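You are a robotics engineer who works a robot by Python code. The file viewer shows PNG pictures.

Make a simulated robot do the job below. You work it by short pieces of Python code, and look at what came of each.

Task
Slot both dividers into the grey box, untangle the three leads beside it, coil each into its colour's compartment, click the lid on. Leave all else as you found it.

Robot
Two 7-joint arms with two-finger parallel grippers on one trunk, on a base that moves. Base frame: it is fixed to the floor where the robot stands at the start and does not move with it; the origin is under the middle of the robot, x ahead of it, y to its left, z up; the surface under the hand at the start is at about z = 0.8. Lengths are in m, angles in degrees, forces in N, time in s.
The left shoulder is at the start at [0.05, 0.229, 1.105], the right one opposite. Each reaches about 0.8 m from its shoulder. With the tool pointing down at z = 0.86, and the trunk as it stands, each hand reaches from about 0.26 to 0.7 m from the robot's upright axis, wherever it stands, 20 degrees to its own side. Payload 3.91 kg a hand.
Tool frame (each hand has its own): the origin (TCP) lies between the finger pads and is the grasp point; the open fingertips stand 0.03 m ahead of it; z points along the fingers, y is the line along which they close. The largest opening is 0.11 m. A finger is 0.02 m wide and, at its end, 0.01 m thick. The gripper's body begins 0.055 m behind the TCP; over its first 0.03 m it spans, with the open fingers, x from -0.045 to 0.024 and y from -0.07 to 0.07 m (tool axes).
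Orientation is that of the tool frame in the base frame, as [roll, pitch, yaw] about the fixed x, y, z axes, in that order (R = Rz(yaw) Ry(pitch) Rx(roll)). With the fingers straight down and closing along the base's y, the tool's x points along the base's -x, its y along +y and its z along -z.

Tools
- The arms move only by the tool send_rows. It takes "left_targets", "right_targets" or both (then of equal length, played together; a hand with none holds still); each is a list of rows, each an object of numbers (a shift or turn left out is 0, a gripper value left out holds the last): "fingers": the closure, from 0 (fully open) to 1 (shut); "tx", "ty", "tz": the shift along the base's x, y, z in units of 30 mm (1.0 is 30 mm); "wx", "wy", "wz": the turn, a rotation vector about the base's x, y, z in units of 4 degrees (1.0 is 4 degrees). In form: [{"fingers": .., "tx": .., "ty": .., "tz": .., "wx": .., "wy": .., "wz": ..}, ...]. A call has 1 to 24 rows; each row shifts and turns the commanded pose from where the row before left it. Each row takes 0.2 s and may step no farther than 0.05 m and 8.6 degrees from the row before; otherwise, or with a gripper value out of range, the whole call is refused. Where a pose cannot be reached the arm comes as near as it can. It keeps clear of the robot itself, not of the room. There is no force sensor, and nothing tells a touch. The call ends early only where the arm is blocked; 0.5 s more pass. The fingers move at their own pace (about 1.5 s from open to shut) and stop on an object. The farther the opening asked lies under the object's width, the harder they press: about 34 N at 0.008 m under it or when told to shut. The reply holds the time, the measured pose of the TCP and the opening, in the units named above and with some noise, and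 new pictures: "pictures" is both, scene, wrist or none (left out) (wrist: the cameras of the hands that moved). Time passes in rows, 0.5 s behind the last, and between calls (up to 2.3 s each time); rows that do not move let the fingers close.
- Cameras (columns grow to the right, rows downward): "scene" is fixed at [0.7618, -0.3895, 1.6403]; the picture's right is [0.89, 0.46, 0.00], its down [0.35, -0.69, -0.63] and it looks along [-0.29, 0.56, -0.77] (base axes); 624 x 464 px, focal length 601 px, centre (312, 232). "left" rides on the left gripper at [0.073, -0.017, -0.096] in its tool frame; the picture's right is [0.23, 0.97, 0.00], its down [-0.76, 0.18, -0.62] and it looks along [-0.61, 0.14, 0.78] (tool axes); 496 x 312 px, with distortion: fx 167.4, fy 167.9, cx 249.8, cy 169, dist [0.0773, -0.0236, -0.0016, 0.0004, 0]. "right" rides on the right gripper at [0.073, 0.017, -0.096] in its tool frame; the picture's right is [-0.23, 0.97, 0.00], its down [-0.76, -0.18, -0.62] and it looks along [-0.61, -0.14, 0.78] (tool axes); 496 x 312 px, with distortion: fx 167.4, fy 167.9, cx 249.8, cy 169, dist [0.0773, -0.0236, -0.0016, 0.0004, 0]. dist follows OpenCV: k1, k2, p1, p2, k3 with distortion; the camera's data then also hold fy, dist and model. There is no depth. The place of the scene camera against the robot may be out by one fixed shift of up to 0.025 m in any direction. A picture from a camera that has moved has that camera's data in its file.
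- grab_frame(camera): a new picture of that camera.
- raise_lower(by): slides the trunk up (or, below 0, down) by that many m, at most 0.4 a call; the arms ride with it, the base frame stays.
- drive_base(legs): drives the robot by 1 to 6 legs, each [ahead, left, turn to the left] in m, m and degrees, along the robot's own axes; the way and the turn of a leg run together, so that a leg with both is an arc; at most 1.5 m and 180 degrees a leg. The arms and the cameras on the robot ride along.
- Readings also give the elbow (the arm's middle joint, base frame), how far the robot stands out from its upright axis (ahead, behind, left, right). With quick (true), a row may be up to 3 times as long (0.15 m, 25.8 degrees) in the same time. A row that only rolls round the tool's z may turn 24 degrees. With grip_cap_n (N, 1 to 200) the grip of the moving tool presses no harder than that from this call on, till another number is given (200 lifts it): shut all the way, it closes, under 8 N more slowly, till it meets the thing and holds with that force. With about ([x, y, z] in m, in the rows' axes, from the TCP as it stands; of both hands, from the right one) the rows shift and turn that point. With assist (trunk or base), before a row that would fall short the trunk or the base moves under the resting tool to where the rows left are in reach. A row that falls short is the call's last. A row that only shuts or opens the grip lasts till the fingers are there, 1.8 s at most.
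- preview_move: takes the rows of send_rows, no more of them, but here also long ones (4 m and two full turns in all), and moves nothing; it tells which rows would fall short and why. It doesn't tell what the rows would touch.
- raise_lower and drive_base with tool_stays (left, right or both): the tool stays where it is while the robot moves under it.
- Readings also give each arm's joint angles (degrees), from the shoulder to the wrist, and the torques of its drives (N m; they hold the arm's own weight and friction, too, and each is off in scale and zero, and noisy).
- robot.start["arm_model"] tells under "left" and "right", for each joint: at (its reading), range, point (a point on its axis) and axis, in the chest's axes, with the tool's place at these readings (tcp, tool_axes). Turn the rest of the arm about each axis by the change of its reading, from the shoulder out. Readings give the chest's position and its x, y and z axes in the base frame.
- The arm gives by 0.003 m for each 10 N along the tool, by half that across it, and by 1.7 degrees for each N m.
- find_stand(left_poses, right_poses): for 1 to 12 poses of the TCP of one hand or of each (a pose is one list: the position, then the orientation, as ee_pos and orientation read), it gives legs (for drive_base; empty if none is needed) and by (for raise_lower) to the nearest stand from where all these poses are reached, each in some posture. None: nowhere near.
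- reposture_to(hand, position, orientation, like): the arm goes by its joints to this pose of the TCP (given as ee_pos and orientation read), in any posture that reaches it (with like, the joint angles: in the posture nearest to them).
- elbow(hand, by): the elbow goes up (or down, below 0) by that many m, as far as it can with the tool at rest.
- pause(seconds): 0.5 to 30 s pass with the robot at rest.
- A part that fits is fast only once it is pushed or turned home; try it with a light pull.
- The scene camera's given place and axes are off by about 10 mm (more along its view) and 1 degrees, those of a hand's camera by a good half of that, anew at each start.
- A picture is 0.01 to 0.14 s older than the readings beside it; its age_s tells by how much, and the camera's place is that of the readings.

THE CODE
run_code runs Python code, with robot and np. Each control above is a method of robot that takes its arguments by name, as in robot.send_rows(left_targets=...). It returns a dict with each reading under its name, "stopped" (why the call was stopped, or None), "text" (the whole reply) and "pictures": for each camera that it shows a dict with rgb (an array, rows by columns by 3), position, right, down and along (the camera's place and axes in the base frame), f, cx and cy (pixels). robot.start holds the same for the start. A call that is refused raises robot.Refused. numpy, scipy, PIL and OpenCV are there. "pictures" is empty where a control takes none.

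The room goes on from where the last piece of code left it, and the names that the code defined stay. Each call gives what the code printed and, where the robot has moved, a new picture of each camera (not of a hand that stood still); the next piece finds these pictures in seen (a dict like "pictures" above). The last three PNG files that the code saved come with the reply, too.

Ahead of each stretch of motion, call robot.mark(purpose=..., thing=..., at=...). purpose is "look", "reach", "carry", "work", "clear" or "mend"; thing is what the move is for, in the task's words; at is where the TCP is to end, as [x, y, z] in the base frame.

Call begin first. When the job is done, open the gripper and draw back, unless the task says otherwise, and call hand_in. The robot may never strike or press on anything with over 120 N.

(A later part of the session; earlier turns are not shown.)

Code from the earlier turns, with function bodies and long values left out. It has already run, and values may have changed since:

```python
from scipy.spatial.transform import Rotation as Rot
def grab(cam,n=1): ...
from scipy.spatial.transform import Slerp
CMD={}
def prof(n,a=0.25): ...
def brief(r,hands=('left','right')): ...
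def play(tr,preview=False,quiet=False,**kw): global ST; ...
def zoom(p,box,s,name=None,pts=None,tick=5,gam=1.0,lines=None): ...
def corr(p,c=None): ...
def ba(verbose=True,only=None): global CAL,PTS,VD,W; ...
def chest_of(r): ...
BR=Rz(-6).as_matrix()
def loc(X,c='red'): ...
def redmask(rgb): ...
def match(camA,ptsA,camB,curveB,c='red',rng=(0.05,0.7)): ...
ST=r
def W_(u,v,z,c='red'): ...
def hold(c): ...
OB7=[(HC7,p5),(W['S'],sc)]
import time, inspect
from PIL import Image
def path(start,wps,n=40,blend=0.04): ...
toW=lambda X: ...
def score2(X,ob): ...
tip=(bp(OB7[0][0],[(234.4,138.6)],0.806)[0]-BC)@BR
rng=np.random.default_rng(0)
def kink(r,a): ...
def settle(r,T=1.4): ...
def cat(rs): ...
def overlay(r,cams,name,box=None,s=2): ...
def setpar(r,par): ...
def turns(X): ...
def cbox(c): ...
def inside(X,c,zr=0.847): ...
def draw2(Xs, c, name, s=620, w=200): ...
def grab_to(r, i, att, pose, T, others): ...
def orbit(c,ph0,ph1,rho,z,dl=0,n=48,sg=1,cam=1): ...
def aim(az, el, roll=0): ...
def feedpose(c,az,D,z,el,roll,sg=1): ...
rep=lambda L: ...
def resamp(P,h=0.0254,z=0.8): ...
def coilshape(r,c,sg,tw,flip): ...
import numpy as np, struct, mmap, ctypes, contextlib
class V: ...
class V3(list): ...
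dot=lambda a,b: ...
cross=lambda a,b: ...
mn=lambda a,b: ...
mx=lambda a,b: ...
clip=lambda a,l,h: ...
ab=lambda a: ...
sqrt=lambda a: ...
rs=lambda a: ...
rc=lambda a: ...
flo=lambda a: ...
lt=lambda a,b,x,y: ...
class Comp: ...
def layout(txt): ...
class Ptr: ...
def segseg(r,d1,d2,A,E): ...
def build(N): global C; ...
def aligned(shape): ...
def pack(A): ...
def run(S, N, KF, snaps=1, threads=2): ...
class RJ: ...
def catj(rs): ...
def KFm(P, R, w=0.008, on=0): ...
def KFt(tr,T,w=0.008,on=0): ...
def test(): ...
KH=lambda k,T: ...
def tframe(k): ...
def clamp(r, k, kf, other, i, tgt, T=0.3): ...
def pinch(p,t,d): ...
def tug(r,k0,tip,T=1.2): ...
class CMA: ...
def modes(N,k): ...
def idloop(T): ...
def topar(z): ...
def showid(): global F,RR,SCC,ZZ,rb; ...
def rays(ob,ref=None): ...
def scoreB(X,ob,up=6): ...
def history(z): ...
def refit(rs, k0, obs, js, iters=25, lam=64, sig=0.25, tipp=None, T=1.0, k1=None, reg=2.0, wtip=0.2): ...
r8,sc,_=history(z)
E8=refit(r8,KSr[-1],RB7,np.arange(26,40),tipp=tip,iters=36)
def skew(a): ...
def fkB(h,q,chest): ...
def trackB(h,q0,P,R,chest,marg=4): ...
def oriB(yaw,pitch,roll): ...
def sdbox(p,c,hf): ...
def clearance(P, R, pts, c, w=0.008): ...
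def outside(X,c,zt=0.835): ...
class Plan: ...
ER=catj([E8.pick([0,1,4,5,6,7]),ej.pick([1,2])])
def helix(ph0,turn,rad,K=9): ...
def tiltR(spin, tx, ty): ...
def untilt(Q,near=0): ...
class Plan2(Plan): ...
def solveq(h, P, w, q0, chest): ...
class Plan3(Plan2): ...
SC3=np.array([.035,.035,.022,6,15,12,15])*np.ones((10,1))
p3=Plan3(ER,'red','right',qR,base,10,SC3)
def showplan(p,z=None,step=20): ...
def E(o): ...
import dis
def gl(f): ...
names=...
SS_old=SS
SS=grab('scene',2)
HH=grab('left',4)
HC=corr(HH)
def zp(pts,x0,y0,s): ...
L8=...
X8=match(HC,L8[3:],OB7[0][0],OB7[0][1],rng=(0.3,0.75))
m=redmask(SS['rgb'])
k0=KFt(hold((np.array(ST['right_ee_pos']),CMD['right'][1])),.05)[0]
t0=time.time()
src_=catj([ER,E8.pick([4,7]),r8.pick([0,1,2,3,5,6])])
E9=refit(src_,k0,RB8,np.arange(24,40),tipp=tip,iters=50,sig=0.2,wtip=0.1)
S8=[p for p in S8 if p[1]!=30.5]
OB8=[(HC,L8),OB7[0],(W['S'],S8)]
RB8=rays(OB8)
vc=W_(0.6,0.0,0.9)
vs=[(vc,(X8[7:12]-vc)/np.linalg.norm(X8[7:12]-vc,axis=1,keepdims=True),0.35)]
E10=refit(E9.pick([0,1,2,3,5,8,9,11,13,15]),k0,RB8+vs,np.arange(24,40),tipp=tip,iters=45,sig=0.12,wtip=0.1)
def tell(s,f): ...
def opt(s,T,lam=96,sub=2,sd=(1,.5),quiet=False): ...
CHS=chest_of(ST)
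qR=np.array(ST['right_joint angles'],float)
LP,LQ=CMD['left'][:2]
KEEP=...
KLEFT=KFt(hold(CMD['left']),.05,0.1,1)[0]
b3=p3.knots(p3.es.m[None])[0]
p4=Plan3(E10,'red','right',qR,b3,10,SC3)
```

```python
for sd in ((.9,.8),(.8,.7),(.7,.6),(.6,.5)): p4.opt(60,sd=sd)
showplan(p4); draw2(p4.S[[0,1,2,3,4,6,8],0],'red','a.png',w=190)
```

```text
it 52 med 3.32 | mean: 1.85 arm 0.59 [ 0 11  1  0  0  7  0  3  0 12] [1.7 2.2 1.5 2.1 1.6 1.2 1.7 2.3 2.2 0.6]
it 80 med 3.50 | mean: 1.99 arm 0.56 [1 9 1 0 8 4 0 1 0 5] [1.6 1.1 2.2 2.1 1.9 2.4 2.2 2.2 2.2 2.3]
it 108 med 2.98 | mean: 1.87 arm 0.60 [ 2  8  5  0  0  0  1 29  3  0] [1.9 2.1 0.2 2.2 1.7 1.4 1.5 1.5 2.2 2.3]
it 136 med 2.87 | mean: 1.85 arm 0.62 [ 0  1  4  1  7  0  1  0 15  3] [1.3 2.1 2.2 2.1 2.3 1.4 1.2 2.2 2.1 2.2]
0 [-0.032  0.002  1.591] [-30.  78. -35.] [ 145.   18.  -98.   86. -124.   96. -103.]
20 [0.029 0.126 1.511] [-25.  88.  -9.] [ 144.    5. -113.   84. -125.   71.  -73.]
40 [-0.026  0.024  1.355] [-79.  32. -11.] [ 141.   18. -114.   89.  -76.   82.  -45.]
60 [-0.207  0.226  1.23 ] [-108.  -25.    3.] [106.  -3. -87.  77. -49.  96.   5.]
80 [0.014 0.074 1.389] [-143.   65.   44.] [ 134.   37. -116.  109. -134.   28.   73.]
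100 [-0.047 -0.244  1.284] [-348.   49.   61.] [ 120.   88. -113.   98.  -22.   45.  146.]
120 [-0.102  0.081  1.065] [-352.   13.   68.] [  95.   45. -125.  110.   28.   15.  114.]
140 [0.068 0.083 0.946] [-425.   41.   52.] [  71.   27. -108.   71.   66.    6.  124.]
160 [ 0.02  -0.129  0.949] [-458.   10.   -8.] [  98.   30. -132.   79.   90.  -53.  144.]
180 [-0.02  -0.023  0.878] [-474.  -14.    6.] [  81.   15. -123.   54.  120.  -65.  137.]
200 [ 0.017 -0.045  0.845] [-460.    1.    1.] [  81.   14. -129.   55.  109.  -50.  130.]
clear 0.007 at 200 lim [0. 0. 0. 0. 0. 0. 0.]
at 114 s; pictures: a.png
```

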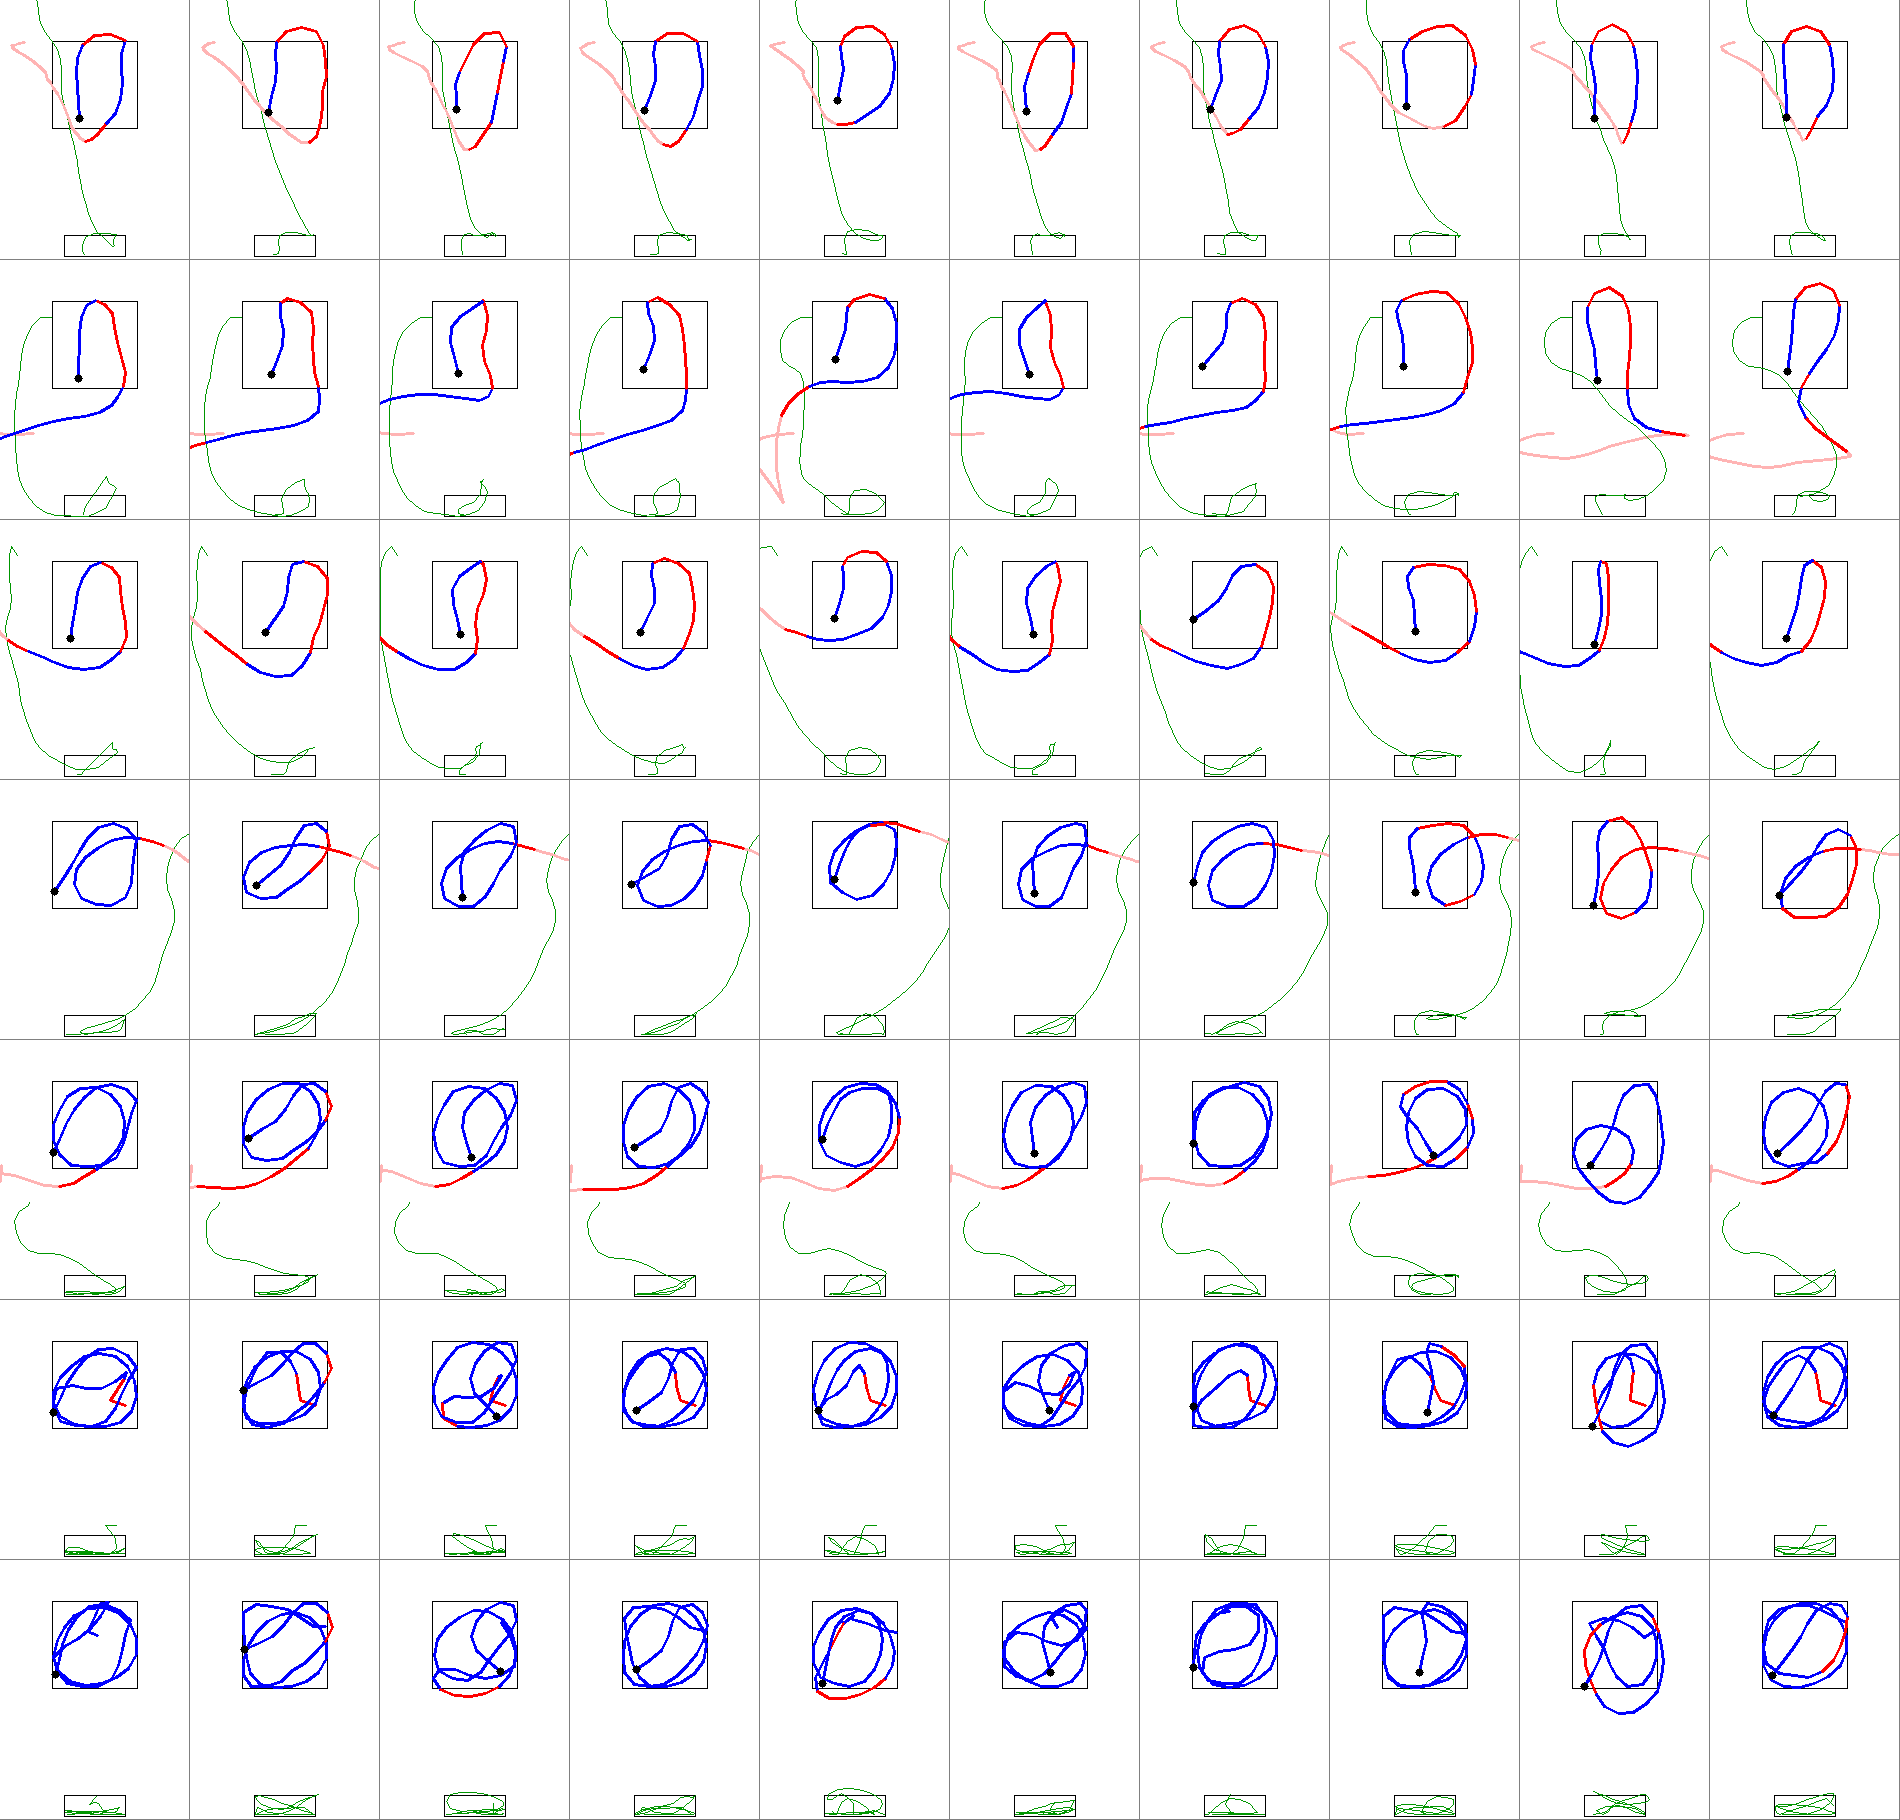

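```python
def ask(s):
    e,B=np.linalg.eigh(s.C); s.A=B*np.sqrt(np.maximum(e,1e-12))@B.T; z=rng.standard_normal((s.lam//2,s.n)); s.z=np.vstack([z,-z]); s.y=s.z@s.A; return s.m+s.sig*s.y
CMA.ask=ask
class Plan4(Plan3):
    ws=1.0; wtab=0.3; sgn=1
    def armcost(s,z,P,R):
        f=Plan3.armcost(s,z,P,R); st=max(1,s.n//40); dt=st*0.05; aq=np.diff(s.Q[:,::st],2,axis=1)/dt**2; ap=np.diff(P[:,::st],2,axis=1)/dt**2; T=s.n*.05
        return f+s.ws*T*(np.sqrt((aq**2).sum(2)+100).mean(1)*3e-4+np.sqrt((ap**2).sum(2)+.01).mean(1)*0.05)
    def leadcost(s,S,r):
        f=Plan3.leadcost(s,S,r); L=S-cbox(s.c)*[1,1,0]; tab=((abs(L[...,0])>0.08)*np.clip((0.825-S[...,2])/0.02,0,1)).sum(-1).mean(0)
        return f+s.wtab*np.log1p(tab)+s.wt*np.clip(s.tmin-s.sgn*turns(S[-1]),0,1.5)*(not s.final)
    tmin=1.8
b4=p4.knots(p4.es.m[None])[0]
for T in (10,14,20):
    p=Plan4(E10,'red','right',qR,b4,T,SC3); p.sched=p4.sched; p.keep=KEEP; p.other=KLEFT; f=p.cost(np.zeros((1,70))); print(T,f,p.ac,(~inside(p.S[-1,0],'red')).sum(-1))
EV=catj([E10,E10.pick([1,2,3,5,6,8])]); par=EV.par.copy(); par[10:,4]=[.5,.6,.45,.7,.55,.9]; EV.setpar(par); EV.g('mus')[:]*=rng.uniform(.5,1.1,16); EV.run(KH(k0,.5))
p5=Plan4(EV,'red','right',qR,b4,13,SC3); p5.sched=[(2,28),(3,24),(3,22),(4,18),(5,14),(7,0)]; p5.keep=KEEP; p5.other=KLEFT; p5.wi=1.5; p5.wt=0.3
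for sd in ((.8,.8),(.8,.7),(.7,.7),(.7,.6)): p5.opt(100,sd=sd)
```

```text
10 [2.7613] [1.4335] [ 0  1  4  1  7  0  1  0 15  3]
14 [2.5834] [1.2046] [ 2  2  2  0  8  7 12  0  0  5]
20 [2.7356] [1.0575] [ 0  0  5  0  4  3  0  0 24  9]
it 38 med 5.03 | mean: 3.75 arm 1.19 [11  9 15  8 20  4 16  4  0 11  3  0  0  0  3  9] [1.1 1.9 2.1 2.2 2.  1.9 1.9 2.4 2.2 2.2]
it 77 med 4.36 | mean: 3.94 arm 1.17 [ 5  9  0 14  5  7 14 28  3  0  3  0  3  0 27  9] [ 2.2  2.1  2.4  2.2  2.3  2.4 -1.7  1.   2.2  2.3]
it 112 med 3.51 | mean: 2.87 arm 1.13 [ 0 12  0  8 14  2  0  0 14  0  5  0  4  1  4  4] [2.1 2.1 1.5 2.2 2.  2.4 2.3 2.2 1.7 2.2]
it 150 med 3.76 | mean: 3.52 arm 1.13 [ 1 11  9  5  7  0 13 28 27  0  4  4  0  0  2 11] [2.1 2.1 2.2 2.3 2.2 2.5 2.1 0.8 1.  2.2]
at 114 s; pictures: none, as the robot has not moved
```

```python
showplan(p5,step=26); b5=p5.knots(p5.es.m[None])[0]
class PlanA(Plan4):
    budget=120; j0=20; wend=1.0; tmin=1.35
    def armcost(s,z,P,R): return Plan4.armcost(s,z,P,R)+0.004*np.maximum(0,s.sgn*(s.Q[:,-1,4]+s.Q[:,-1,6])-s.budget)
    def leadcost(s,S,r):
        X=S[-1][...,s.j0:,:]; L=S-cbox(s.c)*[1,1,0]; tab=((abs(L[...,0])>0.08)*np.clip((0.825-S[...,2])/0.02,0,1)).sum(-1).mean(0); w=np.clip(np.arange(X.shape[-2])/4+.25,0,1)
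        f=s.wend*np.log1p((s.out(X,0.83)*w).mean(-1)/0.0007)+1.0*np.clip(s.tmin-s.sgn*turns(S[-1][...,s.j0-2:,:]),0,1.5)+s.wtab*np.log1p(tab)
        for k,j0 in s.sched: f=f+0.3*np.log1p(s.out(S[k][...,j0:,:],0.84).mean(-1)/0.003)
        return np.nan_to_num(f+0.1*np.minimum(5,r.g('touch').reshape(f.shape)),nan=9)
    def rep(s):
        f=s.cost(s.es.m[None]); X=s.S[-1,0][:,s.j0:]; print('it',s.es.it,'f %.2f arm %.2f'%(f[0],s.ac[0]),(~inside(X,s.c)).sum(-1),turns(X).round(1)); return f[0]
starts={'plan':np.vstack([b5[:5],[-0.15,-0.15,1.2,-120,-10,40,135]]),
 'lift':np.array([[-0.07,-0.02,1.68,-98,-125,90,-110],[-0.12,0.03,1.55,-98,-110,90,-90],[-0.08,0.17,1.42,-100,-85,85,-30],[0.03,0.05,1.36,-110,-70,60,40],[0,-0.18,1.32,-118,-30,45,110],[-0.15,-0.15,1.2,-120,-10,40,135]]),
 'front':np.array([[-0.2,-0.02,1.58,-98,-110,90,-90],[-0.17,0.15,1.48,-98,-100,90,-60],[-0.02,0.17,1.42,-105,-95,75,-10],[0.04,0.0,1.36,-112,-70,55,55],[0,-0.2,1.32,-118,-30,45,110],[-0.15,-0.15,1.2,-120,-10,40,135]]),
 'right':np.array([[-0.12,-0.1,1.62,-98,-120,90,-110],[-0.22,0.03,1.5,-98,-100,90,-70],[-0.1,0.18,1.42,-100,-85,85,-20],[0.03,0.05,1.38,-110,-70,60,40],[0,-0.2,1.32,-118,-30,45,110],[-0.15,-0.15,1.2,-120,-10,40,135]])}
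PA={}
for nm,b in starts.items():
    p=PlanA(EV,'red','right',qR,b,7.5,SC3[:6],final=False); p.sched=[(3,31)]; p.keep=KEEP; p.other=KLEFT; p.opt(100,sd=(1,.55),quiet=True); print(nm,end=' '); p.rep(); PA[nm]=p
```

```text
0 [-0.032  0.002  1.591] [-30.  78. -35.] [ 145.   18.  -98.   86. -124.   96. -103.]
26 [0.073 0.171 1.504] [-55.  77.  -2.] [ 141.   -5. -116.   61. -104.   60.  -55.]
52 [0.021 0.026 1.336] [-99.  24.  -3.] [ 142.   10. -132.   74.  -53.   71.  -42.]
78 [-0.18   0.164  1.315] [-147.    8.   44.] [118.  32. -87. 115. -65.  51.  47.]
104 [-0.042 -0.09   1.41 ] [-196.   72.   52.] [ 123.   74.  -99.  121. -111.   20.   86.]
130 [ 0.002 -0.235  1.253] [-327.   42.   46.] [ 110.   77. -103.   92.  -44.   47.  141.]
156 [-0.068  0.039  1.064] [-358.    8.   73.] [  93.   46. -125.   98.   20.   33.  130.]
182 [0.073 0.058 0.914] [-460.   32.   34.] [  81.   21. -122.   69.   84.   -7.  152.]
208 [-0.05  -0.179  0.946] [-484.   20.   25.] [  94.   62. -127.   97.  107.  -27.  137.]
234 [-0.021 -0.065  0.899] [-485.    4.   18.] [  87.   35. -124.   79.  112.  -40.  151.]
260 [ 0.02  -0.034  0.854] [-446.    9.   -3.] [  83.   14. -130.   63.   93.  -47.  133.]
clear 0.003 at 238 lim [0. 0. 0. 0. 0. 0. 0.]
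plan it 85 f 2.18 arm 0.68 [ 1 17  0  2  0  0 15  3  2  4  5  0  0  0  0  4] [1.2 1.2 1.3 1.2 1.2 1.3 1.1 1.3 1.2 1.3 1.1 1.3 1.2 1.3 1.2 1.3]
lift it 85 f 2.30 arm 0.53 [ 1  4  0  4  0  0  0  0  4 15 15  0 12  0  2  6] [1.3 1.2 1.3 1.1 1.2 1.3 1.3 1.2 1.2 1.2 0.2 1.2 1.1 1.3 1.1 1.2]
front it 87 f 2.08 arm 0.50 [16  8  0  3  0  0  0 13  7  4  0  0  0  0  0  2] [1.1 1.2 1.3 1.2 1.3 1.4 1.3 0.4 1.2 1.1 1.1 1.3 1.1 1.3 1.2 1.2]
right it 85 f 2.00 arm 0.52 [ 1  3  0  4  0  0  0 11  2  4  0  5  0  0  4  3] [1.2 1.2 1.3 1.1 1.3 1.3 1.3 1.3 1.2 1.1 1.1 1.2 1.1 1.3 1.  1.2]
at 114 s; pictures: none, as the robot has not moved
```

```python
p=PA['right']; p.opt(120,sd=(.6,.35),sub=4,quiet=True); p.rep(); showplan(p,step=15); draw2(p.S[[1,2,3,4,5,7],0][:,[0,1,2,3,5,7,8,9,11,14]],'red','a.png',w=190)
```

```text
it 145 f 1.86 arm 0.52 [ 0  3  0  3  0  0  0 13  4  5  0  0  0  0  0  7] [1.2 1.2 1.3 1.1 1.2 1.3 1.3 0.5 1.2 1.1 1.2 1.3 1.1 1.3 1.2 1.2]
0 [-0.032  0.002  1.591] [-30.  78. -35.] [ 145.   18.  -98.   86. -124.   96. -103.]
30 [-0.006 -0.03   1.562] [-32.  83. -29.] [ 147.   25. -107.   94. -126.   84.  -91.]
60 [-0.181  0.121  1.503] [-49.  40.  32.] [155.  29. -95. 101. -61.  65. -56.]
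90 [-0.028  0.052  1.443] [-180.   36.   37.] [ 147.   33. -117.   91.  -49.   48.   45.]
120 [ 0.089 -0.297  1.254] [-293.   66.   30.] [ 109.   71. -110.   82.  -43.   23.   89.]
150 [-0.16  -0.185  1.224] [-342.   63.   56.] [ 113.  115. -115.  135.  -36.   22.  134.]
clear 0.008 at 100 lim [0. 0. 0. 0. 0. 0. 0.]
at 114 s; pictures: a.png
```

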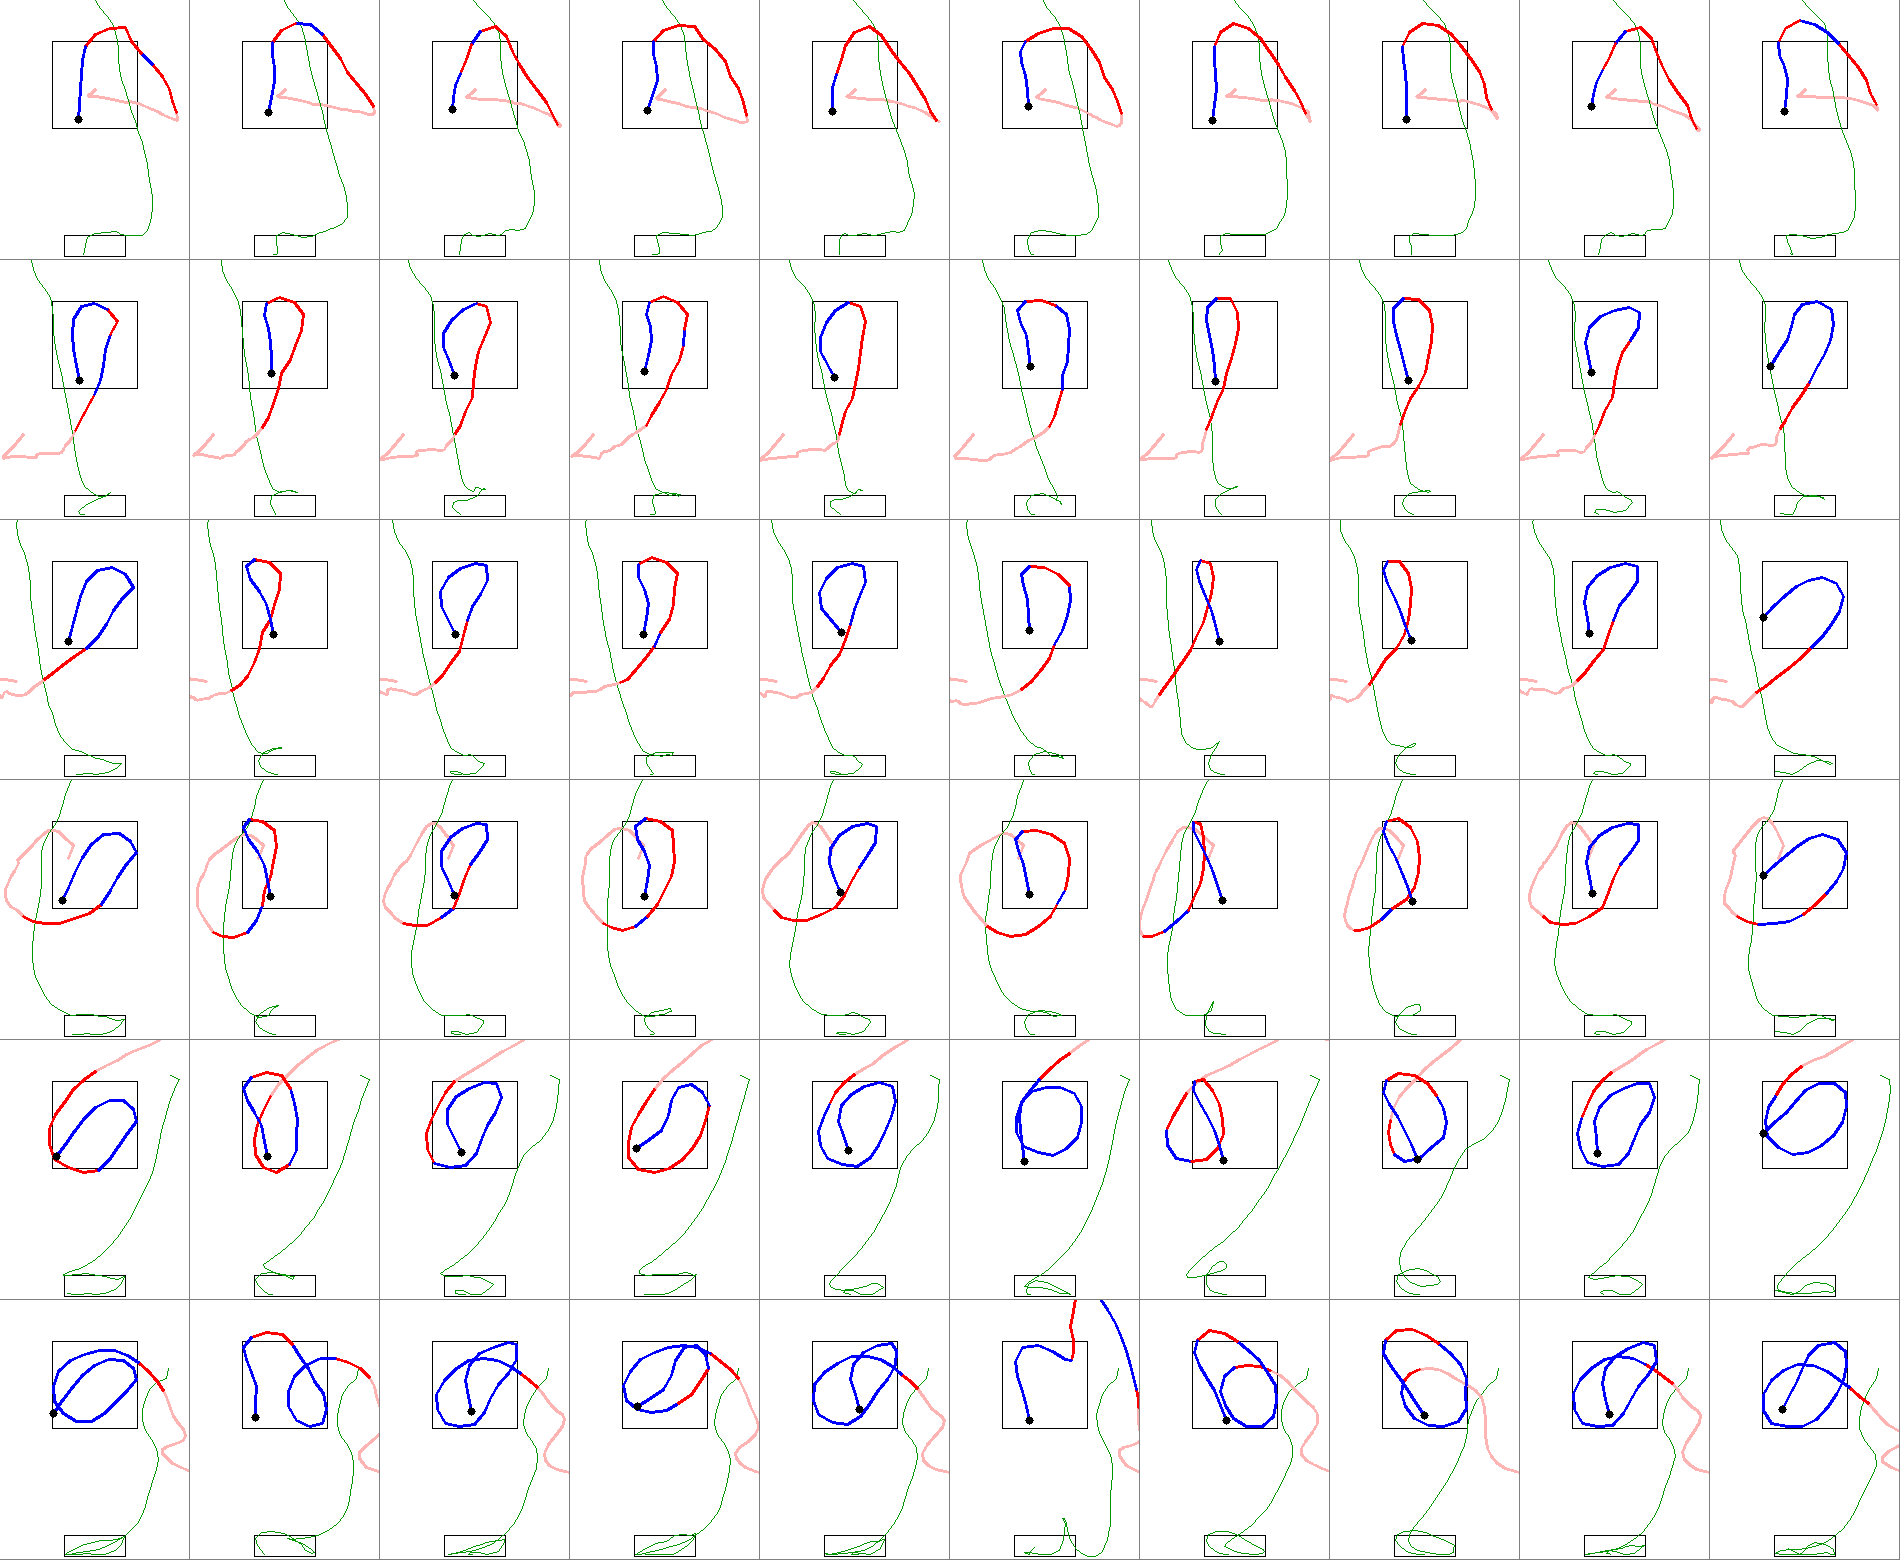

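```python
bA=p.knots(p.es.m[None])[0]; print(bA.round(3))
bA2=bA.copy(); bA2[0]=[-0.10,0.0,1.56,-98,-110,86,-92]
pA=PlanA(EV,'red','right',qR,bA2,7.5,SC3[:6]*np.array([.4,1,1,1,1,1])[:,None],final=False); pA.sched=[(3,31)]; pA.keep=KEEP; pA.other=KLEFT; pA.ws=1.5; pA.opt(150,sd=(.6,.35),sub=4,quiet=True); pA.rep(); showplan(pA,step=15)
def seg_of(p,ka,kb,v=0.2,w=36,z=None,a=0.2):
    # rows for samples ka..kb of a plan, starting at the commanded pose
    P,R=p.poses((p.es.m if z is None else z)[None]); P=P[0,ka:kb+1].copy(); Q=Rot.from_matrix(R[0,ka:kb+1]); h=p.h
    ds=np.maximum(np.linalg.norm(np.diff(P,axis=0),axis=1)/v,np.degrees((Q[1:]*Q[:-1].inv()).magnitude())/w); s=np.r_[0,np.cumsum(ds+1e-6)]
    fade=np.clip(1-s/min(s[-1],3.),0,1)[:,None]; P+=fade*(CMD[h][0]-P[0]); Q=Rot.from_rotvec(fade*(CMD[h][1]*Q[0].inv()).as_rotvec())*Q
    a=min(a,0.8/s[-1]) if s[-1]>0.8 else a; n=int(np.ceil(s[-1]/0.2/(1-a))); u=np.clip(prof(n,a)*s[-1],0,s[-1])
    return np.c_[[np.interp(u,s,P[:,k]) for k in range(3)]].T,Slerp(s,Q)(u),np.full(n+1,CMD[h][2])
tr=seg_of(pA,0,68); print(len(tr[0]),loc(tr[0][-1])); r=play({'right':tr},preview=True)
```

```text
[[  -0.006   -0.03     1.563 -106.967 -126.561   84.542  -90.902]
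 [  -0.15     0.095    1.513  -92.963  -72.931   70.451  -77.577]
 [  -0.137    0.121    1.481 -107.322  -52.471   54.916    1.238]
 [   0.035   -0.009    1.411 -117.497  -47.511   42.779   59.987]
 [   0.087   -0.3      1.252 -109.8    -42.653   22.585   89.07 ]
 [  -0.16    -0.185    1.224 -115.164  -36.1     22.018  133.773]]
it 77 f 1.91 arm 0.59 [3 3 3 4 0 3 0 0 0 7 0 2 5 0 0 3] [1.2 1.2 1.2 1.1 1.2 1.2 1.3 1.3 1.2 1.2 1.1 1.3 1.1 1.3 1.2 1.2]
0 [-0.032  0.002  1.591] [-30.  78. -35.] [ 145.   18.  -98.   86. -124.   96. -103.]
30 [-0.066 -0.003  1.544] [-26.  66.  -4.] [148.  31. -96.  96. -99.  84. -96.]
60 [-0.24   0.09   1.486] [-59.  34.  24.] [163.  33. -96. 106. -50.  73. -47.]
90 [-0.044  0.031  1.45 ] [-183.   28.   49.] [ 140.   42. -108.   91.  -41.   51.   42.]
120 [ 0.084 -0.271  1.254] [-313.   68.   33.] [ 109.   72. -111.   87.  -39.   18.  107.]
150 [-0.147 -0.188  1.22 ] [-329.   59.   56.] [ 120.  112. -120.  131.  -42.   26.  129.]
clear 0.015 at 96 lim [0. 0. 0. 0. 0. 0. 0.]
24 [[-0.187  0.087  1.492]]
23 rows: right hand would fall short: row 11, 12 (row 11: the arm would meet the robot's body; short by 0.024 m and 5.0 degrees; another posture of the arm reaches the last pose; with assist the robot looks for a place from which the rows are in reach)
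at 114 s; pictures: scene
```

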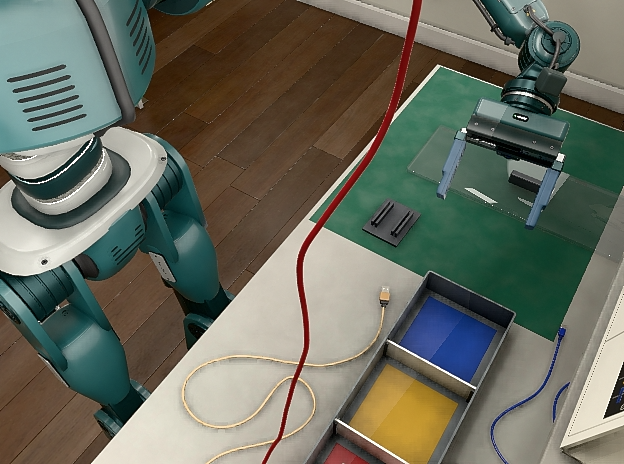

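```python
P,R=pA.poses(pA.es.m[None])
for k in (48,54,60,66): print(k,P[0,k].round(2),'wrist',(pA.PT[0,k,5]-CHS[0]).round(2),'elbow',(pA.PT[0,k,3]-CHS[0]).round(2),pA.Q[0,k].round())
for d in (0.02,0.04,0.06):
    t2=(tr[0]+np.linspace(0,1,len(tr[0]))[:,None]**.5*d*BR[:,0],tr[1],tr[2]); print(d,end=' '); play({'right':t2},preview=True)
print(robot.start['text'][:1500])
```

```text
48 [ 0.49 -0.09  1.5 ] wrist [ 0.17 -0.12  0.34] elbow [ 0.1  -0.4   0.26] [161.  34. -92. 109. -63.  78. -73.]
54 [ 0.47 -0.07  1.49] wrist [ 0.16 -0.11  0.34] elbow [ 0.09 -0.39  0.26] [163.  33. -93. 109. -54.  76. -61.]
60 [ 0.48 -0.07  1.49] wrist [ 0.18 -0.12  0.35] elbow [ 0.09 -0.39  0.26] [163.  33. -96. 106. -50.  73. -47.]
66 [ 0.52 -0.07  1.49] wrist [ 0.23 -0.13  0.35] elbow [ 0.11 -0.39  0.25] [ 160.   33. -100.  101.  -48.   70.  -32.]
0.02 23 rows: right hand would fall short: row 11, 12 (row 11: the arm would meet the robot's body; short by 0.006 m and 1.0 degrees; another posture of the arm reaches the last pose; with assist the robot looks for a place from which the rows are in reach)
0.04 23 rows: every row is in reach
0.06 23 rows: every row is in reach
clock: 0.0
left_ee_pos: [0.3949, 0.44, 0.936]
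left_orientation: [-179.9, 0.0, 179.9]
left_opening: 0.1098
left_joint angles: [39.3, 75.9, -27.2, 104.6, 82.5, -105.1, 21.4]
left_joint torques: [8.16, 7.91, 6.19, 0.58, -0.02, -0.05, 0.01]
left_elbow: [0.1211, 0.5249, 1.052]
right_ee_pos: [0.4156, -0.0065, 0.9619]
right_orientation: [180.0, -0.1, -180.0]
right_opening: 0.1101
right_joint angles: [81.7, 14.6, -71.8, 97.9, -96.1, 106.9, -98.9]
right_joint torques: [12.07, -1.4, 8.58, -0.73, -0.23, 0.15, 0.07]
right_elbow: [0.3522, -0.2868, 1.0673]
trunk travel left (down, up): [-0.325, 0.178]
robot x, y, heading: [-0.0015, -0.0013, -0.0]
stands out: [0.461, 0.295, 0.592, 0.348]
chest position: [-0.0001, -0.0003, 1.1053]
chest axes: [[1.0, 0.0, 0.0], [0.0, 1.0, 0.0], [0.0, 0.0, 1.0]]
at 114 s; pictures: scene
```

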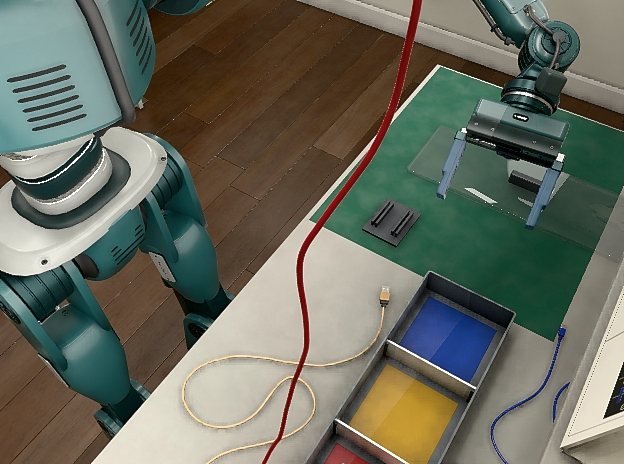

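```python
def armcost3(s,z,P,R):
    Q=s.Q; cl=clearance(P[:,2::2],R[:,2::2],s.PT[:,2::2],s.c); PT=s.PT[:,2::2]; c0=s.chest[0]; hp=P[:,2::2]; hb=hp-R[:,2::2,:,2]*.1
    body=np.minimum.reduce([np.linalg.norm((a-c0)[...,:2]*[1,.85],axis=-1)-r_ for a,r_ in ((hp,.25),(hb,.29),(PT[:,:,5],.225),(PT[:,:,3],.21))]); cl=np.minimum(cl,body)
    if s.keep is not None:
        for a,r_ in ((hp,.04),(hb,.11),(PT[:,:,5],.06)): cl=np.minimum(cl,(np.linalg.norm(a[:,:,None]-s.keep[:,:3],axis=-1)-s.keep[:,3]-r_).min(-1))
    lim=np.maximum(0,np.maximum(Q-(s.hi-s.marg),s.lo+s.marg-Q))[:,4:]; s.dbg=(cl,lim); L=np.linalg.norm(np.diff(P,axis=1),axis=2).sum(1)
    return 0.1*lim.sum(2).mean(1)+0.03*lim.max((1,2))+300*np.maximum(0,-cl).mean(1)+20*np.maximum(0,-cl).max(1)+0.1*L+0.0002*abs(np.diff(Q,axis=1)).sum((1,2))+0.0003*np.maximum(0,abs(Q[...,2]+115)-20).mean(1)**2
Plan3.armcost=armcost3
pA.opt(200,sd=(.6,.3),sub=4,quiet=True); pA.rep(); showplan(pA,step=15)
tr=seg_of(pA,0,68); print(len(tr[0]),loc(tr[0][-1])); r=play({'right':tr},preview=True)
r=play({'right':seg_of(pA,0,150)},preview=True)
```

```text
it 183 f 1.67 arm 0.55 [14  7  0  1  0  0  0  0  3  3  0  0  0  0  0  3] [1.1 1.2 1.3 1.1 1.1 1.3 1.3 1.2 1.2 1.2 1.1 1.3 1.1 1.3 1.2 1.2]
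0 [-0.032  0.002  1.591] [-30.  78. -35.] [ 145.   18.  -98.   86. -124.   96. -103.]
30 [-0.025 -0.012  1.552] [-25.  65.  -1.] [ 142.   30.  -93.   87. -100.   81. -103.]
60 [-0.177  0.112  1.503] [-75.  25.  23.] [149.  23. -91.  86. -52.  83. -38.]
90 [-0.016  0.009  1.411] [-200.   22.   47.] [ 132.   41. -107.   84.  -39.   58.   52.]
120 [ 0.096 -0.252  1.284] [-332.   68.   38.] [ 114.   68. -114.   84.  -30.   19.  123.]
150 [-0.154 -0.205  1.207] [-332.   40.   64.] [ 116.  106. -116.  119.  -30.   47.  134.]
clear 0.026 at 58 lim [0. 0. 0. 0. 0. 0. 0.]
26 [[-0.16   0.103  1.501]]
25 rows: every row is in reach
62 rows: every row is in reach
at 114 s; pictures: scene
```

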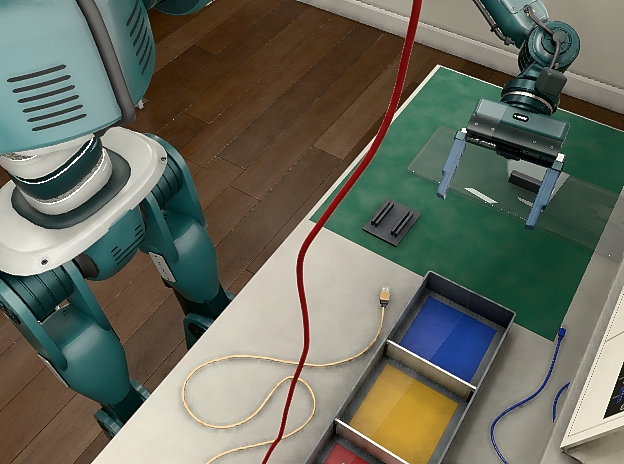

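```python
tr=seg_of(pA,0,68,w=39); print(len(tr[0])-1)
robot.mark(purpose='work',thing='red lead',at=tr[0][-1].tolist())
play({'right':tr})
def KFx(tr,w=0.008,on=1,hold_=0.8): 
    k=KFt(tr,(len(tr[0])-1)*0.2,w,on); return np.vstack([k,KH(k[-1],hold_)[1:]])
KX1=KFx(tr); EV1=EV.pick(range(16)); EV1.run(KX1,KH(KLEFT,(len(KX1)-1)*.05))
def views(r=None,lbox=(170,0,340,170),rbox=(130,0,370,200),sbox=(150,200,450,464),ls=6,rs=4,ss=3,gam=.8):
    global SS,HH,HC,RH,RC
    SS=grab('scene',2); HH=grab('left',4); HC=corr(HH); RH=grab('right',3); RC=corr(RH)
    ims=[]
    for p,c,b,s_ in ((HH,HC,lbox,ls),(RH,RC,rbox,rs),(SS,W['S'],sbox,ss)):
        ims.append(zoom(p,b,s_,gam=gam))
    def hs(T): H=max(t.shape[0] for t in T); return np.hstack([np.pad(t,((0,H-t.shape[0]),(0,0),(0,0))) for t in T])
    Image.fromarray(hs(ims[:2])[:,:1990]).save('a.png'); Image.fromarray(ims[2]).save('b.png')
views(); draw2(EV1.X.reshape(2,8,-1,3),'red','c.png')
```

```text
23
t 119.0 stopped None
right [0.5628, -0.061, 1.5028] [160.0, -31.1, 85.3] open 0.0083 err mm [-0.6  0.3  1.8] deg [0.1 0.2 0.1]
   J [134.4, 25.7, -74.5, 85.6, -59.2, 87.9, -10.2] T [8.4, 0.16, 5.71, -6.68, -0.62, -0.59, 0.11] elb [0.4044, -0.3792, 1.4848]
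at 119 s; pictures: scene, right, a.png, b.png, c.png
```

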